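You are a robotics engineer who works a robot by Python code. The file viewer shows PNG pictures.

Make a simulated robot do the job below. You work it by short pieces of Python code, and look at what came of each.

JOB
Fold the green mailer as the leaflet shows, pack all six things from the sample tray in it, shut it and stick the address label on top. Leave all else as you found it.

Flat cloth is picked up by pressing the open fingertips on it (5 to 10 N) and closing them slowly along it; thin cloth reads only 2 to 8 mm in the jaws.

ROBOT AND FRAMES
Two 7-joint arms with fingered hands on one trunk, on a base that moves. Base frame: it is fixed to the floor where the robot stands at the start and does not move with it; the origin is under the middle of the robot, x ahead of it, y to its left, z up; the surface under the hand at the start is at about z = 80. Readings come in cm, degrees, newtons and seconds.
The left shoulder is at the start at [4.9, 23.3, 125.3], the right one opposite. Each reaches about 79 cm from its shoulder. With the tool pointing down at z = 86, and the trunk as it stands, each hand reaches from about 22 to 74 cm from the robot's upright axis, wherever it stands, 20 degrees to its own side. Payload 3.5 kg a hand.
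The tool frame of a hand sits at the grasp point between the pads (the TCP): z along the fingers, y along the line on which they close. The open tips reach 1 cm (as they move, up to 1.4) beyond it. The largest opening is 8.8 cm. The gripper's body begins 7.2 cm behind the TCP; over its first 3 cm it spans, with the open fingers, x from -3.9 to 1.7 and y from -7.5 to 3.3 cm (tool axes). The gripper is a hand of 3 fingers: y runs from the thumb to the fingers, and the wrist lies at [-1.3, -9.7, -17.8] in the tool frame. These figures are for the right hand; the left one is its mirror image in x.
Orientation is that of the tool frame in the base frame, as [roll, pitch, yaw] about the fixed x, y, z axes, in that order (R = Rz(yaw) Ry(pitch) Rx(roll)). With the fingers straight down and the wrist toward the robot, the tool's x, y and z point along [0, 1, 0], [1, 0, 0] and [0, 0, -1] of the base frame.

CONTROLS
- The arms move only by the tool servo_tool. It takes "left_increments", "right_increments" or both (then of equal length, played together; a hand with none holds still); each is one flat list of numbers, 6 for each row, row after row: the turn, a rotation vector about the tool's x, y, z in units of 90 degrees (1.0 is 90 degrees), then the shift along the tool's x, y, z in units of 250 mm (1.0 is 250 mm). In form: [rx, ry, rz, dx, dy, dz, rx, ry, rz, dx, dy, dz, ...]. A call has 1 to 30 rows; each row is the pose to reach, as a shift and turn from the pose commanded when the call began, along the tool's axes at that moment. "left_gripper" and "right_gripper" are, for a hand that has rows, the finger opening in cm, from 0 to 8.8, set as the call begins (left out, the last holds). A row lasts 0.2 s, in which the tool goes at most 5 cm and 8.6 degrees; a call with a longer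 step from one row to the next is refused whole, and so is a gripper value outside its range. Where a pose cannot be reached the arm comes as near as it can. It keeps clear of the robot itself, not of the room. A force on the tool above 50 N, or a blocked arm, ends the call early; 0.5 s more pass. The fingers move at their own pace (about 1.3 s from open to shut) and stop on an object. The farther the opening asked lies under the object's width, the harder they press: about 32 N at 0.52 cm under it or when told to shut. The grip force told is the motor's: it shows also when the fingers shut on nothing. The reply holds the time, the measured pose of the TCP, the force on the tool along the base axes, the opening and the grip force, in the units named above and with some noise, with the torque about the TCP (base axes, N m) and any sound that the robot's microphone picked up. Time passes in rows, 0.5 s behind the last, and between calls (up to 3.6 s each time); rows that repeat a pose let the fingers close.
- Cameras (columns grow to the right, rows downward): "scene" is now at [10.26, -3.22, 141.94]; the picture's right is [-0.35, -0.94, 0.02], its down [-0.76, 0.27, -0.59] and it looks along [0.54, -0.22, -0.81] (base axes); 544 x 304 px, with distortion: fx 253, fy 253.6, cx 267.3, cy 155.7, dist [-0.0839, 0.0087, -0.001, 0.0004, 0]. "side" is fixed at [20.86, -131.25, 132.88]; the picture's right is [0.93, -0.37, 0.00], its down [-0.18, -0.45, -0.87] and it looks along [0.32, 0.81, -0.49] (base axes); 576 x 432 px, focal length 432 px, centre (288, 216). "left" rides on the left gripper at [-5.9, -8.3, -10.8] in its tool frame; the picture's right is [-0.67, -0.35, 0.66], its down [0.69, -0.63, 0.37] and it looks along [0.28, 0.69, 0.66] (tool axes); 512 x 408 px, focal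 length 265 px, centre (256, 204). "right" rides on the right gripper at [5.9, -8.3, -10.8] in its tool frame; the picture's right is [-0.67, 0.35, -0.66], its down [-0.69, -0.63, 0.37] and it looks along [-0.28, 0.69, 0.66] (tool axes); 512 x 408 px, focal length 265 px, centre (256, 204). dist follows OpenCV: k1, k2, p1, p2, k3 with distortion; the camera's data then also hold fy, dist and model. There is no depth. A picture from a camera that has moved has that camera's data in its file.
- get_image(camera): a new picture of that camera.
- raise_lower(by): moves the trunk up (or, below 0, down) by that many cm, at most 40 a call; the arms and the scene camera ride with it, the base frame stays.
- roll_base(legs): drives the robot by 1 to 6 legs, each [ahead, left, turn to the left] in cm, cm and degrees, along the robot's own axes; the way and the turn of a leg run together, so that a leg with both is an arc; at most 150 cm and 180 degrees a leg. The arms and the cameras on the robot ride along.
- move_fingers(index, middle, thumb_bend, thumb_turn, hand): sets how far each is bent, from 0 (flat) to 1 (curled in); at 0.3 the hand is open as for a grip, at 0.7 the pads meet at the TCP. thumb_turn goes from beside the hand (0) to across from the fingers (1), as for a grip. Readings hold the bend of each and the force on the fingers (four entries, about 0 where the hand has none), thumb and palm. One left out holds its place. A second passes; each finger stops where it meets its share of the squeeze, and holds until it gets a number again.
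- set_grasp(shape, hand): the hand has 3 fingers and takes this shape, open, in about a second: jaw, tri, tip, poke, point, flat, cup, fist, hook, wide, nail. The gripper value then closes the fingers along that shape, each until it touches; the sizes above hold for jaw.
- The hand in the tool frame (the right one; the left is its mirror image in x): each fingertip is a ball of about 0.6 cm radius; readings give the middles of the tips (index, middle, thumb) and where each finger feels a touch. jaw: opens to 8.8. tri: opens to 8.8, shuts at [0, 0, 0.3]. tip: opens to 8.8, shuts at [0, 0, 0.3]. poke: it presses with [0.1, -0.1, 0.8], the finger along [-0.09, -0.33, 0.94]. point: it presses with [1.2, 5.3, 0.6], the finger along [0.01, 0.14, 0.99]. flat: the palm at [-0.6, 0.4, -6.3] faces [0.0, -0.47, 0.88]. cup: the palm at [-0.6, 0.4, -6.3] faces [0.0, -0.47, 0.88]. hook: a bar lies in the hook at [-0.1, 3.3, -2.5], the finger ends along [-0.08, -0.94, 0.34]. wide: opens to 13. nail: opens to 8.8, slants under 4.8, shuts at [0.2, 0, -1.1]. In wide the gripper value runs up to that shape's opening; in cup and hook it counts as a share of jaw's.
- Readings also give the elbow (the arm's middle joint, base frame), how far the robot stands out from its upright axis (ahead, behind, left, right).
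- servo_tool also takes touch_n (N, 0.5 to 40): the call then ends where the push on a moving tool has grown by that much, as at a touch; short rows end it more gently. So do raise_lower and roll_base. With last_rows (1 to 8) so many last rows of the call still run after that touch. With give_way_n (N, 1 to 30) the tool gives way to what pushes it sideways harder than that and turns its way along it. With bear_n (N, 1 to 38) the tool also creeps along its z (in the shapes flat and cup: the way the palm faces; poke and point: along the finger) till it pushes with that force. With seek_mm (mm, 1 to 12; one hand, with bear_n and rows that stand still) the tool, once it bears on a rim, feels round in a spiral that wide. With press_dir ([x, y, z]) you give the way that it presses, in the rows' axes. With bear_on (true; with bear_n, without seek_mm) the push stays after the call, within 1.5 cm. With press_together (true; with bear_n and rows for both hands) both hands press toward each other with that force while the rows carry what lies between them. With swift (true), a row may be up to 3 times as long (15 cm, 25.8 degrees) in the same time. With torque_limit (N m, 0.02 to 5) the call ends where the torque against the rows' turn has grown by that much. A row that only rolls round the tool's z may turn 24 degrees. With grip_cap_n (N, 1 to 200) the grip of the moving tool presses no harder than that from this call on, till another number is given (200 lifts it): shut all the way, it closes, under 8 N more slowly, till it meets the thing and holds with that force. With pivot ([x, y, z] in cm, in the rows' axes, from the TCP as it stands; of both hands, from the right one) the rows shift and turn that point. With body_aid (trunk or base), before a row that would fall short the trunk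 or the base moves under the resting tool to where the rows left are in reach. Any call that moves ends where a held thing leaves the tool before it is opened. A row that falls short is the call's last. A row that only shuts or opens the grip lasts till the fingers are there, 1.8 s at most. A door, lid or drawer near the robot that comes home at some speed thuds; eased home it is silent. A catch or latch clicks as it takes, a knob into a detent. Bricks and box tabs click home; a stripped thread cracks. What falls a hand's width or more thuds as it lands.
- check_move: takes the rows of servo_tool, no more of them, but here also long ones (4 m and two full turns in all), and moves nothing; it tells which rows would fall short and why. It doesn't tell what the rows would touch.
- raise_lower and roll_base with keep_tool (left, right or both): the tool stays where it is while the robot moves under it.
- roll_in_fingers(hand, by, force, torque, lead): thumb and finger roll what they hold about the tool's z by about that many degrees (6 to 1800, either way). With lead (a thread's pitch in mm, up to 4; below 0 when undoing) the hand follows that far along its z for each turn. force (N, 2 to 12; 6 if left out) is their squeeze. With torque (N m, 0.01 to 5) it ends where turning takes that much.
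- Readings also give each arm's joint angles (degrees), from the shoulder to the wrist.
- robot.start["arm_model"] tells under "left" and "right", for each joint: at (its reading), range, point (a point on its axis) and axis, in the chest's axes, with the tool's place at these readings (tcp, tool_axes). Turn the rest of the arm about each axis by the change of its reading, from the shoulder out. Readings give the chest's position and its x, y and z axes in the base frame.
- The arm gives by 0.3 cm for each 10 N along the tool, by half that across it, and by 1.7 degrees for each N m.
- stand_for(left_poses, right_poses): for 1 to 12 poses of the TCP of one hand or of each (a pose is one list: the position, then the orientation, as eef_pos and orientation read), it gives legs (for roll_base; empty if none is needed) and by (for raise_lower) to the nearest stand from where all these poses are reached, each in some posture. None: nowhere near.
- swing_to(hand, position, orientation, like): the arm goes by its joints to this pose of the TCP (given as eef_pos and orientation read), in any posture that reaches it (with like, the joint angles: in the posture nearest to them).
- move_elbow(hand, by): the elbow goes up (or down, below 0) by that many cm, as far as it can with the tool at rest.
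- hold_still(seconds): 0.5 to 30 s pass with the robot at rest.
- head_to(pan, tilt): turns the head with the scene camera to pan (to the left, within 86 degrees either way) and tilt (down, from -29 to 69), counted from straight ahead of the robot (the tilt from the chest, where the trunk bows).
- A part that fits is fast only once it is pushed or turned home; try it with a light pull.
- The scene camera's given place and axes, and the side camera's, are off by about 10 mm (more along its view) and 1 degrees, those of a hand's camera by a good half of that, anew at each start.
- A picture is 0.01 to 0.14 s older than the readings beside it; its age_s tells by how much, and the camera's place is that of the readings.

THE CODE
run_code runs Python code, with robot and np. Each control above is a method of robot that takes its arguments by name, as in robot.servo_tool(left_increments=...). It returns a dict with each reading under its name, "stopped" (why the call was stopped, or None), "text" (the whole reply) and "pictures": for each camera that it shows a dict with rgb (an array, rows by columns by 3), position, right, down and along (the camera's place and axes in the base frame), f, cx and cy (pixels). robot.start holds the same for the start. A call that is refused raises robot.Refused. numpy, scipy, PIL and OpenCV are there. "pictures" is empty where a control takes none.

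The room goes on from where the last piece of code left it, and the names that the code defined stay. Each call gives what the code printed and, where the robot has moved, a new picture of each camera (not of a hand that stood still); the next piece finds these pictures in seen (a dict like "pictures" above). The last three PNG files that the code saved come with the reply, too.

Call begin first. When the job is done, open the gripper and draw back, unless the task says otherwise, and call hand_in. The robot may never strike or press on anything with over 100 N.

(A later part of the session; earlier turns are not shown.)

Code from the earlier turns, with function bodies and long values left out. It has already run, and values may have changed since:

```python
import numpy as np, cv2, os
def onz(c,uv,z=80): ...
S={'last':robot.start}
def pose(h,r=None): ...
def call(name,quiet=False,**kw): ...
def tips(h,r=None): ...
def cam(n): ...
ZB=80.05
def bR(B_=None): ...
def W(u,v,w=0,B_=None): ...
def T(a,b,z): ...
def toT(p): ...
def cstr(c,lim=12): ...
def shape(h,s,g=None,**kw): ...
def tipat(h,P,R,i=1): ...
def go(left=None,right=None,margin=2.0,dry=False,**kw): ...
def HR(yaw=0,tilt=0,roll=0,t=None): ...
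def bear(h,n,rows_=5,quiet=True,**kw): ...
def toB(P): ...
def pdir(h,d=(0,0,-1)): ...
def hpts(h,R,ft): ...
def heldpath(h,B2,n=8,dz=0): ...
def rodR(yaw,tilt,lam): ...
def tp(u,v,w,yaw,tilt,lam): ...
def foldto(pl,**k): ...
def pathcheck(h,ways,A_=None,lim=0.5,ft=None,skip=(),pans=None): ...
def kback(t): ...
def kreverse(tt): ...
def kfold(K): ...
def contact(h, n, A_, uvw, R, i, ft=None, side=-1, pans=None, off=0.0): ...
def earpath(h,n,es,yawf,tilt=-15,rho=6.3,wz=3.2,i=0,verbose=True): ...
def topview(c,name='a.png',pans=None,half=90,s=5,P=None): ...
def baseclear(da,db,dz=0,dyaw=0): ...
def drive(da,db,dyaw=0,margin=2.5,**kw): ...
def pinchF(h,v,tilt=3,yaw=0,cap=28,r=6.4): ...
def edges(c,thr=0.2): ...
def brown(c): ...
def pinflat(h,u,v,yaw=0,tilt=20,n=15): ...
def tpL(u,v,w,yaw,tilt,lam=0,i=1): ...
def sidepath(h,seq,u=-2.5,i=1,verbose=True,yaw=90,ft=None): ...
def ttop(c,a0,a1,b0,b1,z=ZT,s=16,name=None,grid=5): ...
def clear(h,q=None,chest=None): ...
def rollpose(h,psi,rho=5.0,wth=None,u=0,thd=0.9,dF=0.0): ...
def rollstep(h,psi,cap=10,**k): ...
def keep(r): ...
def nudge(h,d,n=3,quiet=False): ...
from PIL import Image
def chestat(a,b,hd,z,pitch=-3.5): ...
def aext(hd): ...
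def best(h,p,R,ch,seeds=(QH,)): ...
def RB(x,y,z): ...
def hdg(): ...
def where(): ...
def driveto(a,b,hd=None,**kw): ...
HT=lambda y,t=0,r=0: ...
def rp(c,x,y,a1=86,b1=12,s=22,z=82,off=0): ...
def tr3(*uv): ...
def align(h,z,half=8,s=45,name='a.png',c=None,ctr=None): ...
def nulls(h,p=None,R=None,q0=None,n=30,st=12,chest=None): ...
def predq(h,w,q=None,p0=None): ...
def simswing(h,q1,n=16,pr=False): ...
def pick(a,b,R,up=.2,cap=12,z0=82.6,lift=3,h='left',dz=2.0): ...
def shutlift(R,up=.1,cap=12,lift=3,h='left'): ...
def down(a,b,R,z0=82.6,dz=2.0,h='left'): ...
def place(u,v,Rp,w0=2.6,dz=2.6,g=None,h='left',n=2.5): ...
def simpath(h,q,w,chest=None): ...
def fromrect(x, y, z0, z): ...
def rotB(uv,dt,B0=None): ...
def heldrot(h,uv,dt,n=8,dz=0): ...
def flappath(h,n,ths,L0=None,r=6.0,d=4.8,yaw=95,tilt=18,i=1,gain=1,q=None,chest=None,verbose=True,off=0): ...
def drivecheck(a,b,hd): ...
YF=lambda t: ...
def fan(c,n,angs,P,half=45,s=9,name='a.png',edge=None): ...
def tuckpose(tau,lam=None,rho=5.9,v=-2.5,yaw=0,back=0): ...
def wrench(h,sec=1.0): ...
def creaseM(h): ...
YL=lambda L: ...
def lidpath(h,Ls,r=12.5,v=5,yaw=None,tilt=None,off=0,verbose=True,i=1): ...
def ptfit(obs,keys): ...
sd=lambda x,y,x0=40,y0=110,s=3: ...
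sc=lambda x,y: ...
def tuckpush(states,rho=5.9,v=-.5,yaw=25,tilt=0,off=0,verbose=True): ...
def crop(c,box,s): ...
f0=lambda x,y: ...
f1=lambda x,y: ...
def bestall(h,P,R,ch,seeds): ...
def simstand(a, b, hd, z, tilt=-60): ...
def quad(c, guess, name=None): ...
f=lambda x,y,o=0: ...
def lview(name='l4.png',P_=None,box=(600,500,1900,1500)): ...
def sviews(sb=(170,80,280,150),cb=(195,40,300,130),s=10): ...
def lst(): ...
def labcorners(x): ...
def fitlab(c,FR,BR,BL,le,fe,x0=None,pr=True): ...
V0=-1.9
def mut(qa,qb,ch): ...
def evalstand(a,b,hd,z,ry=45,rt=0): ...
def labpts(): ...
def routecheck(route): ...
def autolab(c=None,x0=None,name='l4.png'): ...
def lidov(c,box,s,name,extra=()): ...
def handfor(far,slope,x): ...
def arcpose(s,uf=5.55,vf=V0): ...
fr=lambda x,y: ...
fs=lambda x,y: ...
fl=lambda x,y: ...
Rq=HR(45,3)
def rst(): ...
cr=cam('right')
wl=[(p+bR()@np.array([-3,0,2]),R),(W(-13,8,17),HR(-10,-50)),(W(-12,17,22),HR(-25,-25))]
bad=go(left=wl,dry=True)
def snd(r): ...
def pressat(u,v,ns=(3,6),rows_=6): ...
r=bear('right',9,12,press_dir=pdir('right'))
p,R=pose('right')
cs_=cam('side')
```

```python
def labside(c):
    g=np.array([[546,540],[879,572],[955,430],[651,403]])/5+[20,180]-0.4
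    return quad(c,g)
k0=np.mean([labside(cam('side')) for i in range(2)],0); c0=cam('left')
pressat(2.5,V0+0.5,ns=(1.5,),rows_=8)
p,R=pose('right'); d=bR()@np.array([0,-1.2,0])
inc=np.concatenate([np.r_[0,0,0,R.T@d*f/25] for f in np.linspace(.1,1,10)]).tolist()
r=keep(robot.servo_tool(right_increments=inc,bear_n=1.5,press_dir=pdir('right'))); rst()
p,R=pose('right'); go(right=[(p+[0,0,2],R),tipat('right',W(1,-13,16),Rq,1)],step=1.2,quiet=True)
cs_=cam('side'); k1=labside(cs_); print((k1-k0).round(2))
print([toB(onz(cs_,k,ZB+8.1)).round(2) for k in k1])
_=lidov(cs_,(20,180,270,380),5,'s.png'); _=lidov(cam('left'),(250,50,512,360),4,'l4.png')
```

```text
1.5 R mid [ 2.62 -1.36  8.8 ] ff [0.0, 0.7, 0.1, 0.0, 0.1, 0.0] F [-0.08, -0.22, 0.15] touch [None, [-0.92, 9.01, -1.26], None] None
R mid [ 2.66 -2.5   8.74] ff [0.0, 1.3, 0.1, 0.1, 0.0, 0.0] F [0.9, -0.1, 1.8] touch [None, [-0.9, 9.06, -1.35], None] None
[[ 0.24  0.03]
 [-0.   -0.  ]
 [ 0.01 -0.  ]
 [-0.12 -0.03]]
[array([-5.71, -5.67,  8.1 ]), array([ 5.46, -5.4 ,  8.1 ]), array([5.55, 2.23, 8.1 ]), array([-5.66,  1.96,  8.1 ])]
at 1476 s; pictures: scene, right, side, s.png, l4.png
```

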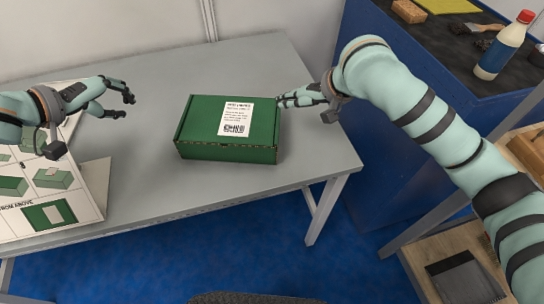

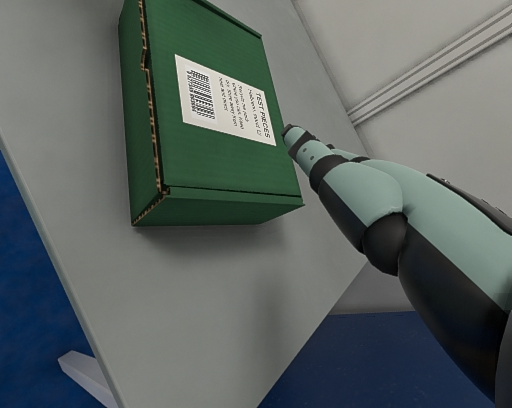

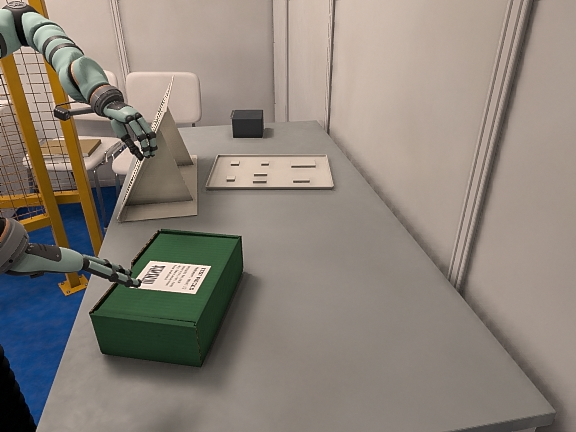

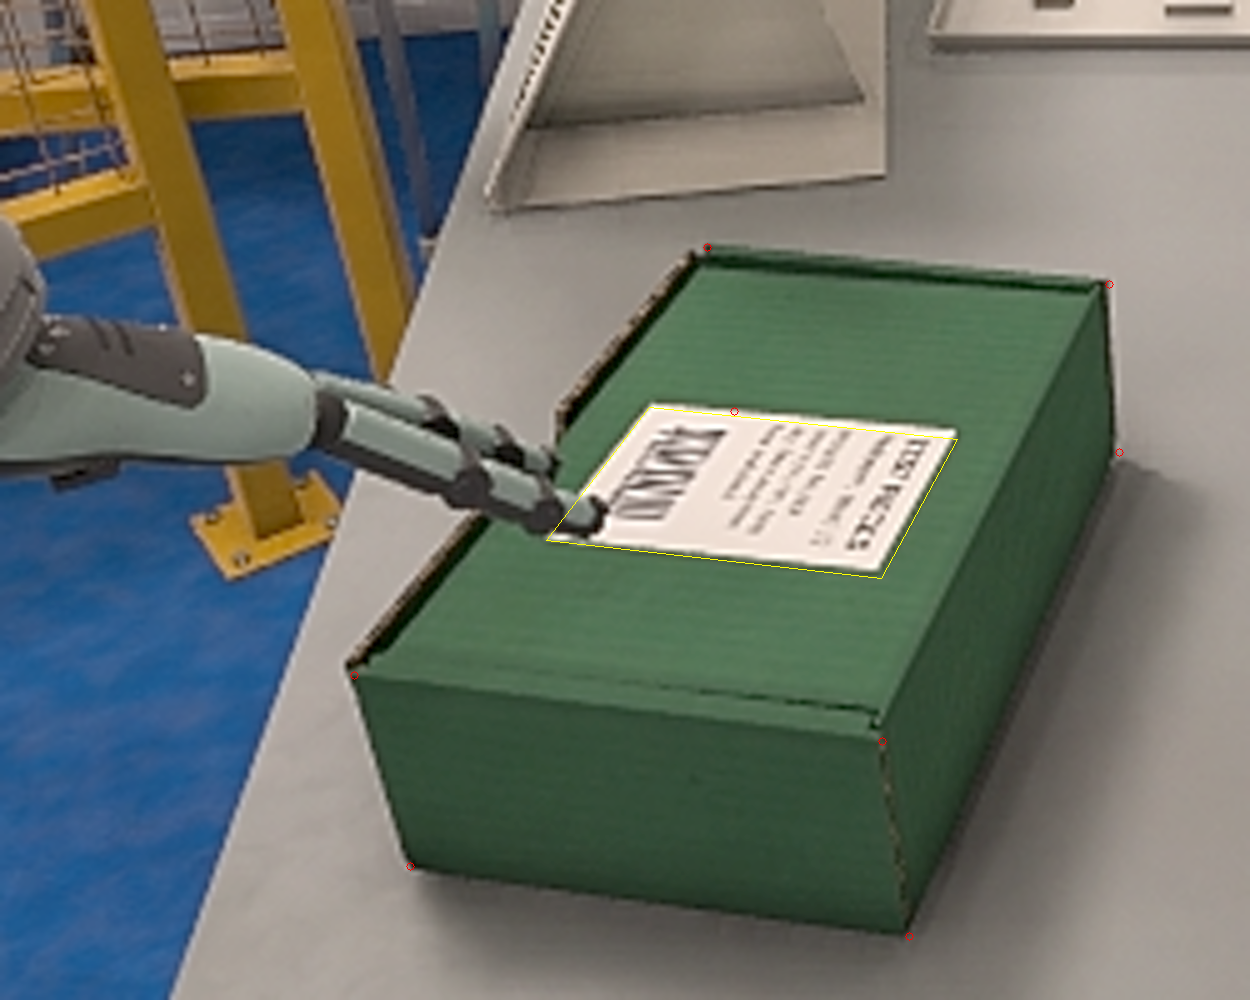

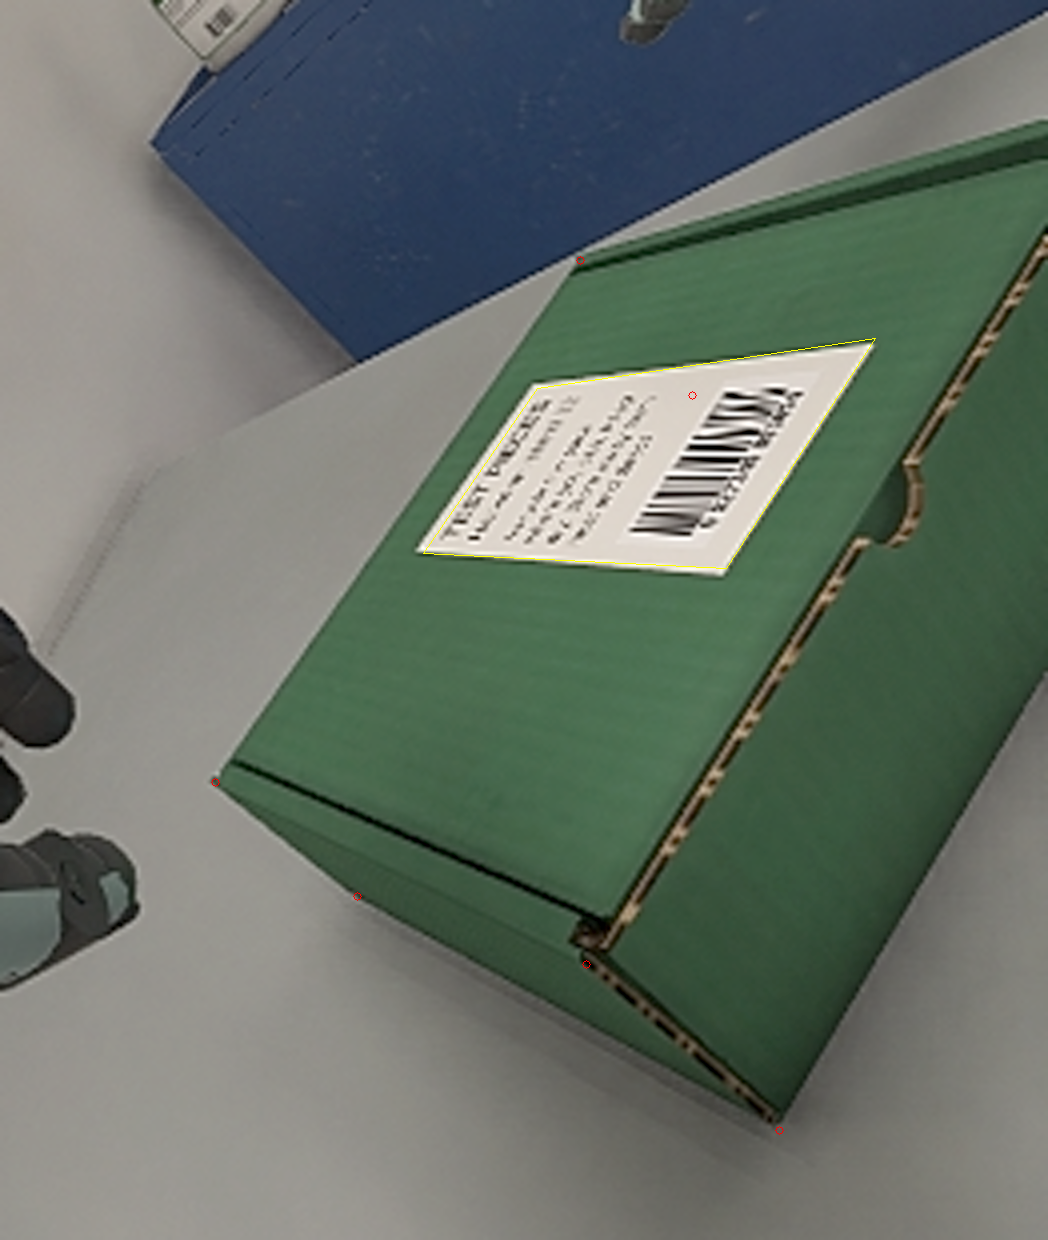

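```python
pR,RR=pose('right'); pL,RL=pose('left')
wr=(pR+T(-5,0,9),HR(35,-10))
bad=go(right=wr,dry=True); print(bad)
if not bad: go(right=wr,step=2,quiet=True)
shape('right','jaw',8.8); shape('left','jaw',8.8)
print(S['last']['left_grip_width'],S['last']['right_grip_width'],S['last']['left_shape'],S['last']['right_shape'])
print({h:cstr(clear(h),20) for h in('left','right')}, S['last']['stands out'])
print({k:v for k,v in routecheck([(-32,-52,where()[2])]).items() if k!='label'})
```

```text
DRY right ikerr 0.0 [  57   43  -32  124   80 -100   66] post:11.7(upper) mutual 31.6
[]
8.19 8.47 jaw jaw
{'left': 'leaflet:8.3(wrist)', 'right': 'post:11.9(upper)'} [53.3, 25.7, 60.7, 46.5]
{('left', 'leaflet'): (8.3, 'wrist', -18, -53), ('right', 'post'): (10.1, 'upper', -26, -52)}
at 1481 s; pictures: scene, right, left, side
```

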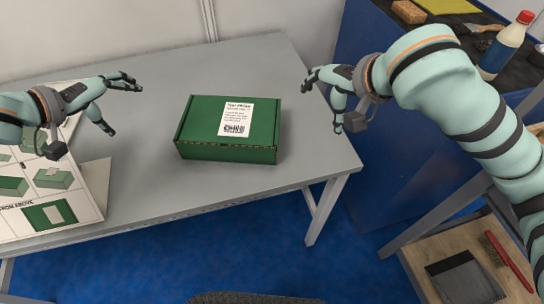

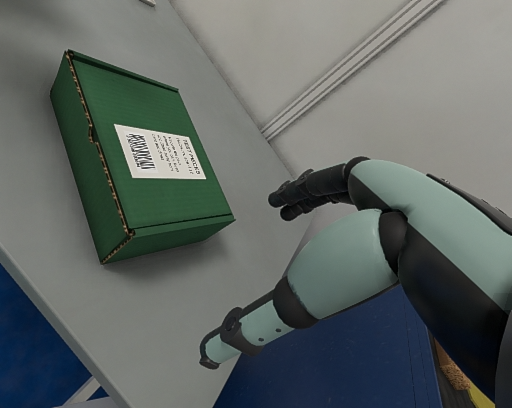

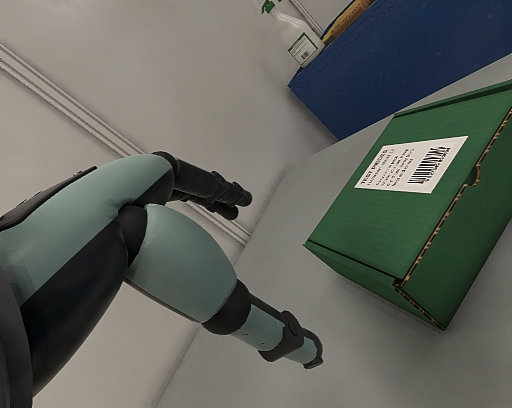

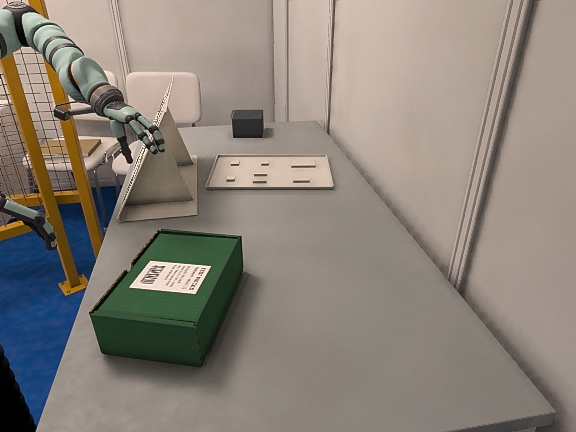

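```python
hd=where()[2]
rc={k:v for k,v in routecheck([(-33,-48,hd)]).items() if k!='label'}; print(rc)
if min(v[0] for v in rc.values())>6: driveto(-33,-48)
r=call('hold_still',quiet=True,seconds=15); print(snd(r))
call('head_to',quiet=True,pan=18,tilt=38)
cs_=cam('side'); k2=labside(cs_); print((k2-k0).round(2))
s0=robot.start['pictures']['side']['rgb']
Image.fromarray(cv2.resize(np.hstack([s0,cs_['rgb']]),None,fx=1.7,fy=1.7,interpolation=cv2.INTER_CUBIC)).save('cmp.png')
c=cam('scene'); Image.fromarray(cv2.resize(c['rgb'],None,fx=3,fy=3,interpolation=cv2.INTER_CUBIC)).save('sc.png')
print(toB(pose('left')[0]).round(0),toB(pose('right')[0]).round(0))
```

```text
{('left', 'leaflet'): (8.3, 'wrist', -18, -53), ('right', 'post'): (11.5, 'upper', -21, -52)}
robot [-33.28 -47.78   0.  ] -20.1 None
[]
[[-0.    0.03]
 [-0.01  0.01]
 [ 0.   -0.  ]
 [ 0.02 -0.  ]]
[-27.  17.  22.] [-26. -20.  24.]
at 1503 s; pictures: scene, right, left, side, cmp.png, sc.png
```

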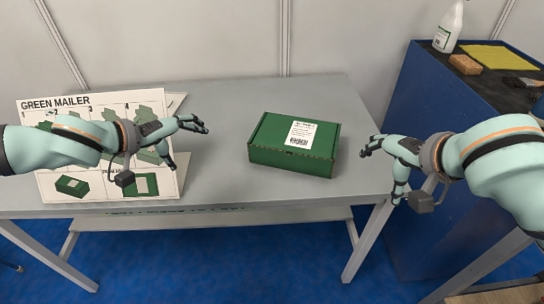

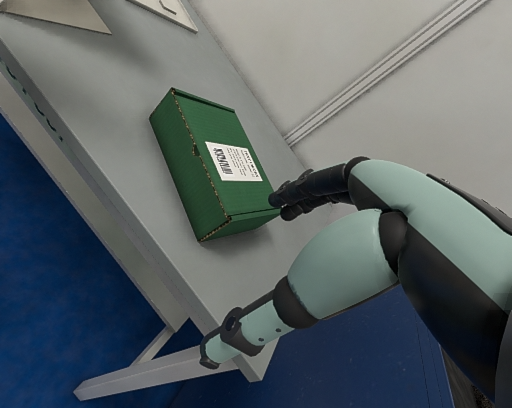

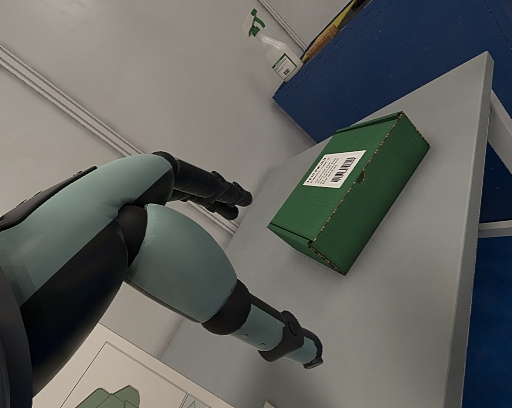

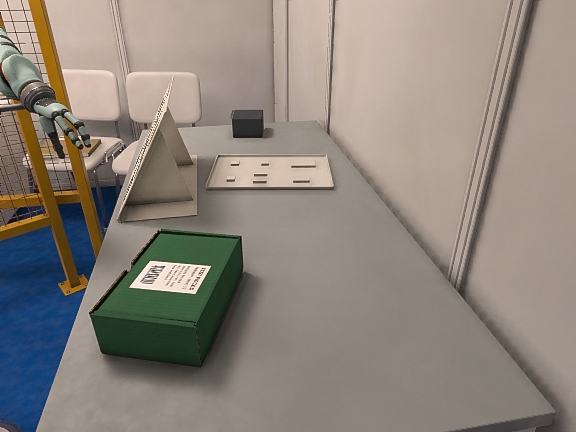

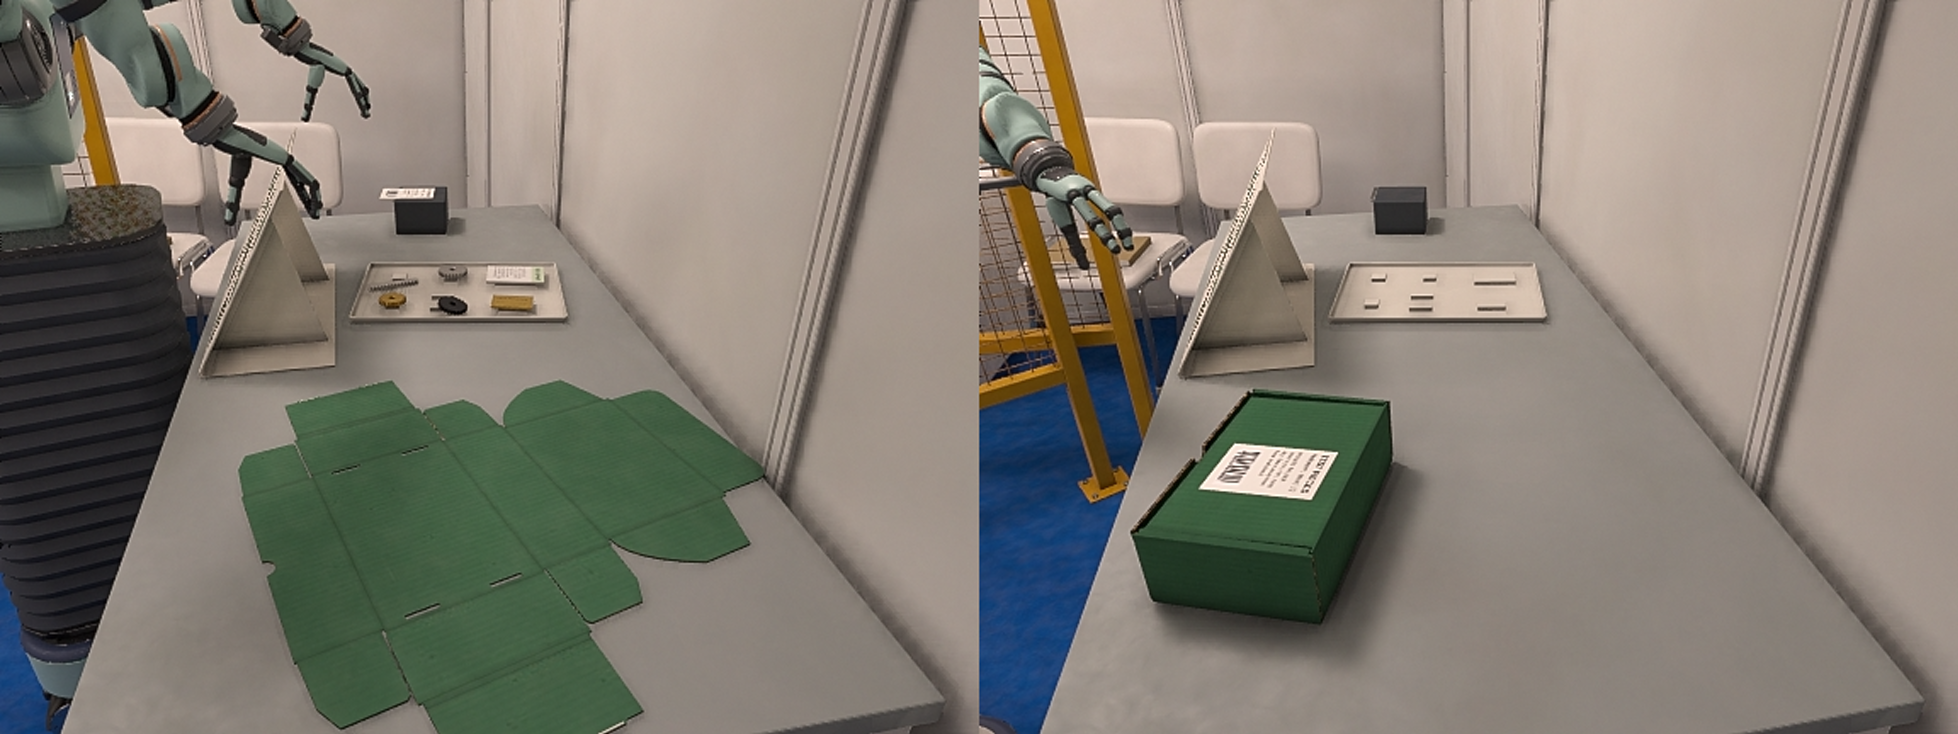

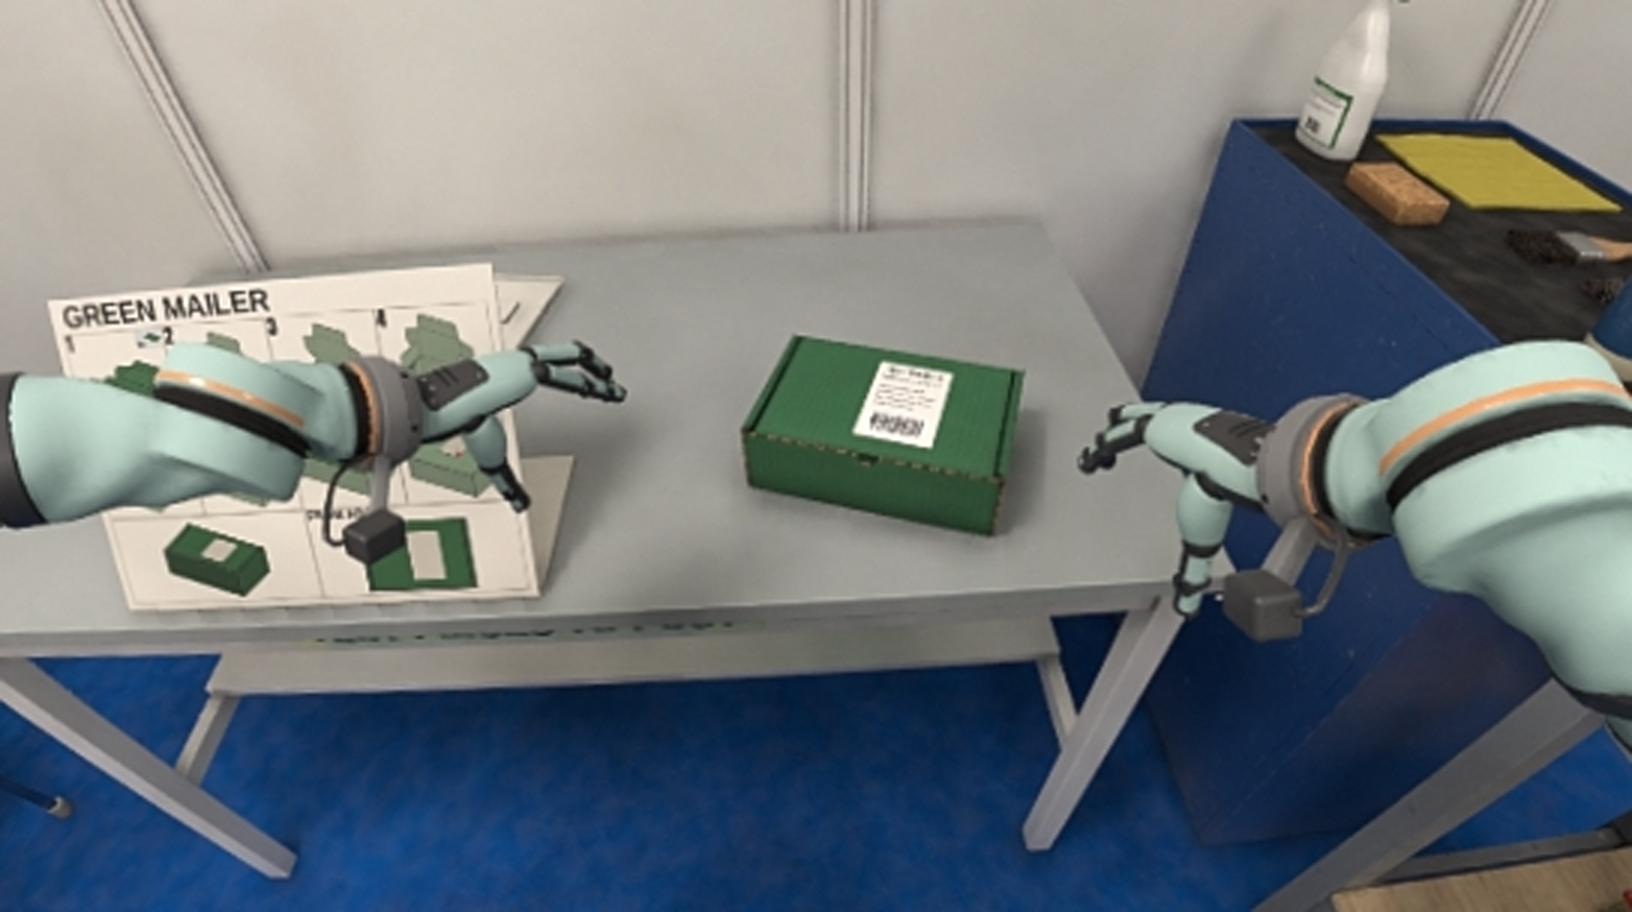

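Request:
hand_in()

```text
Handed in.
```

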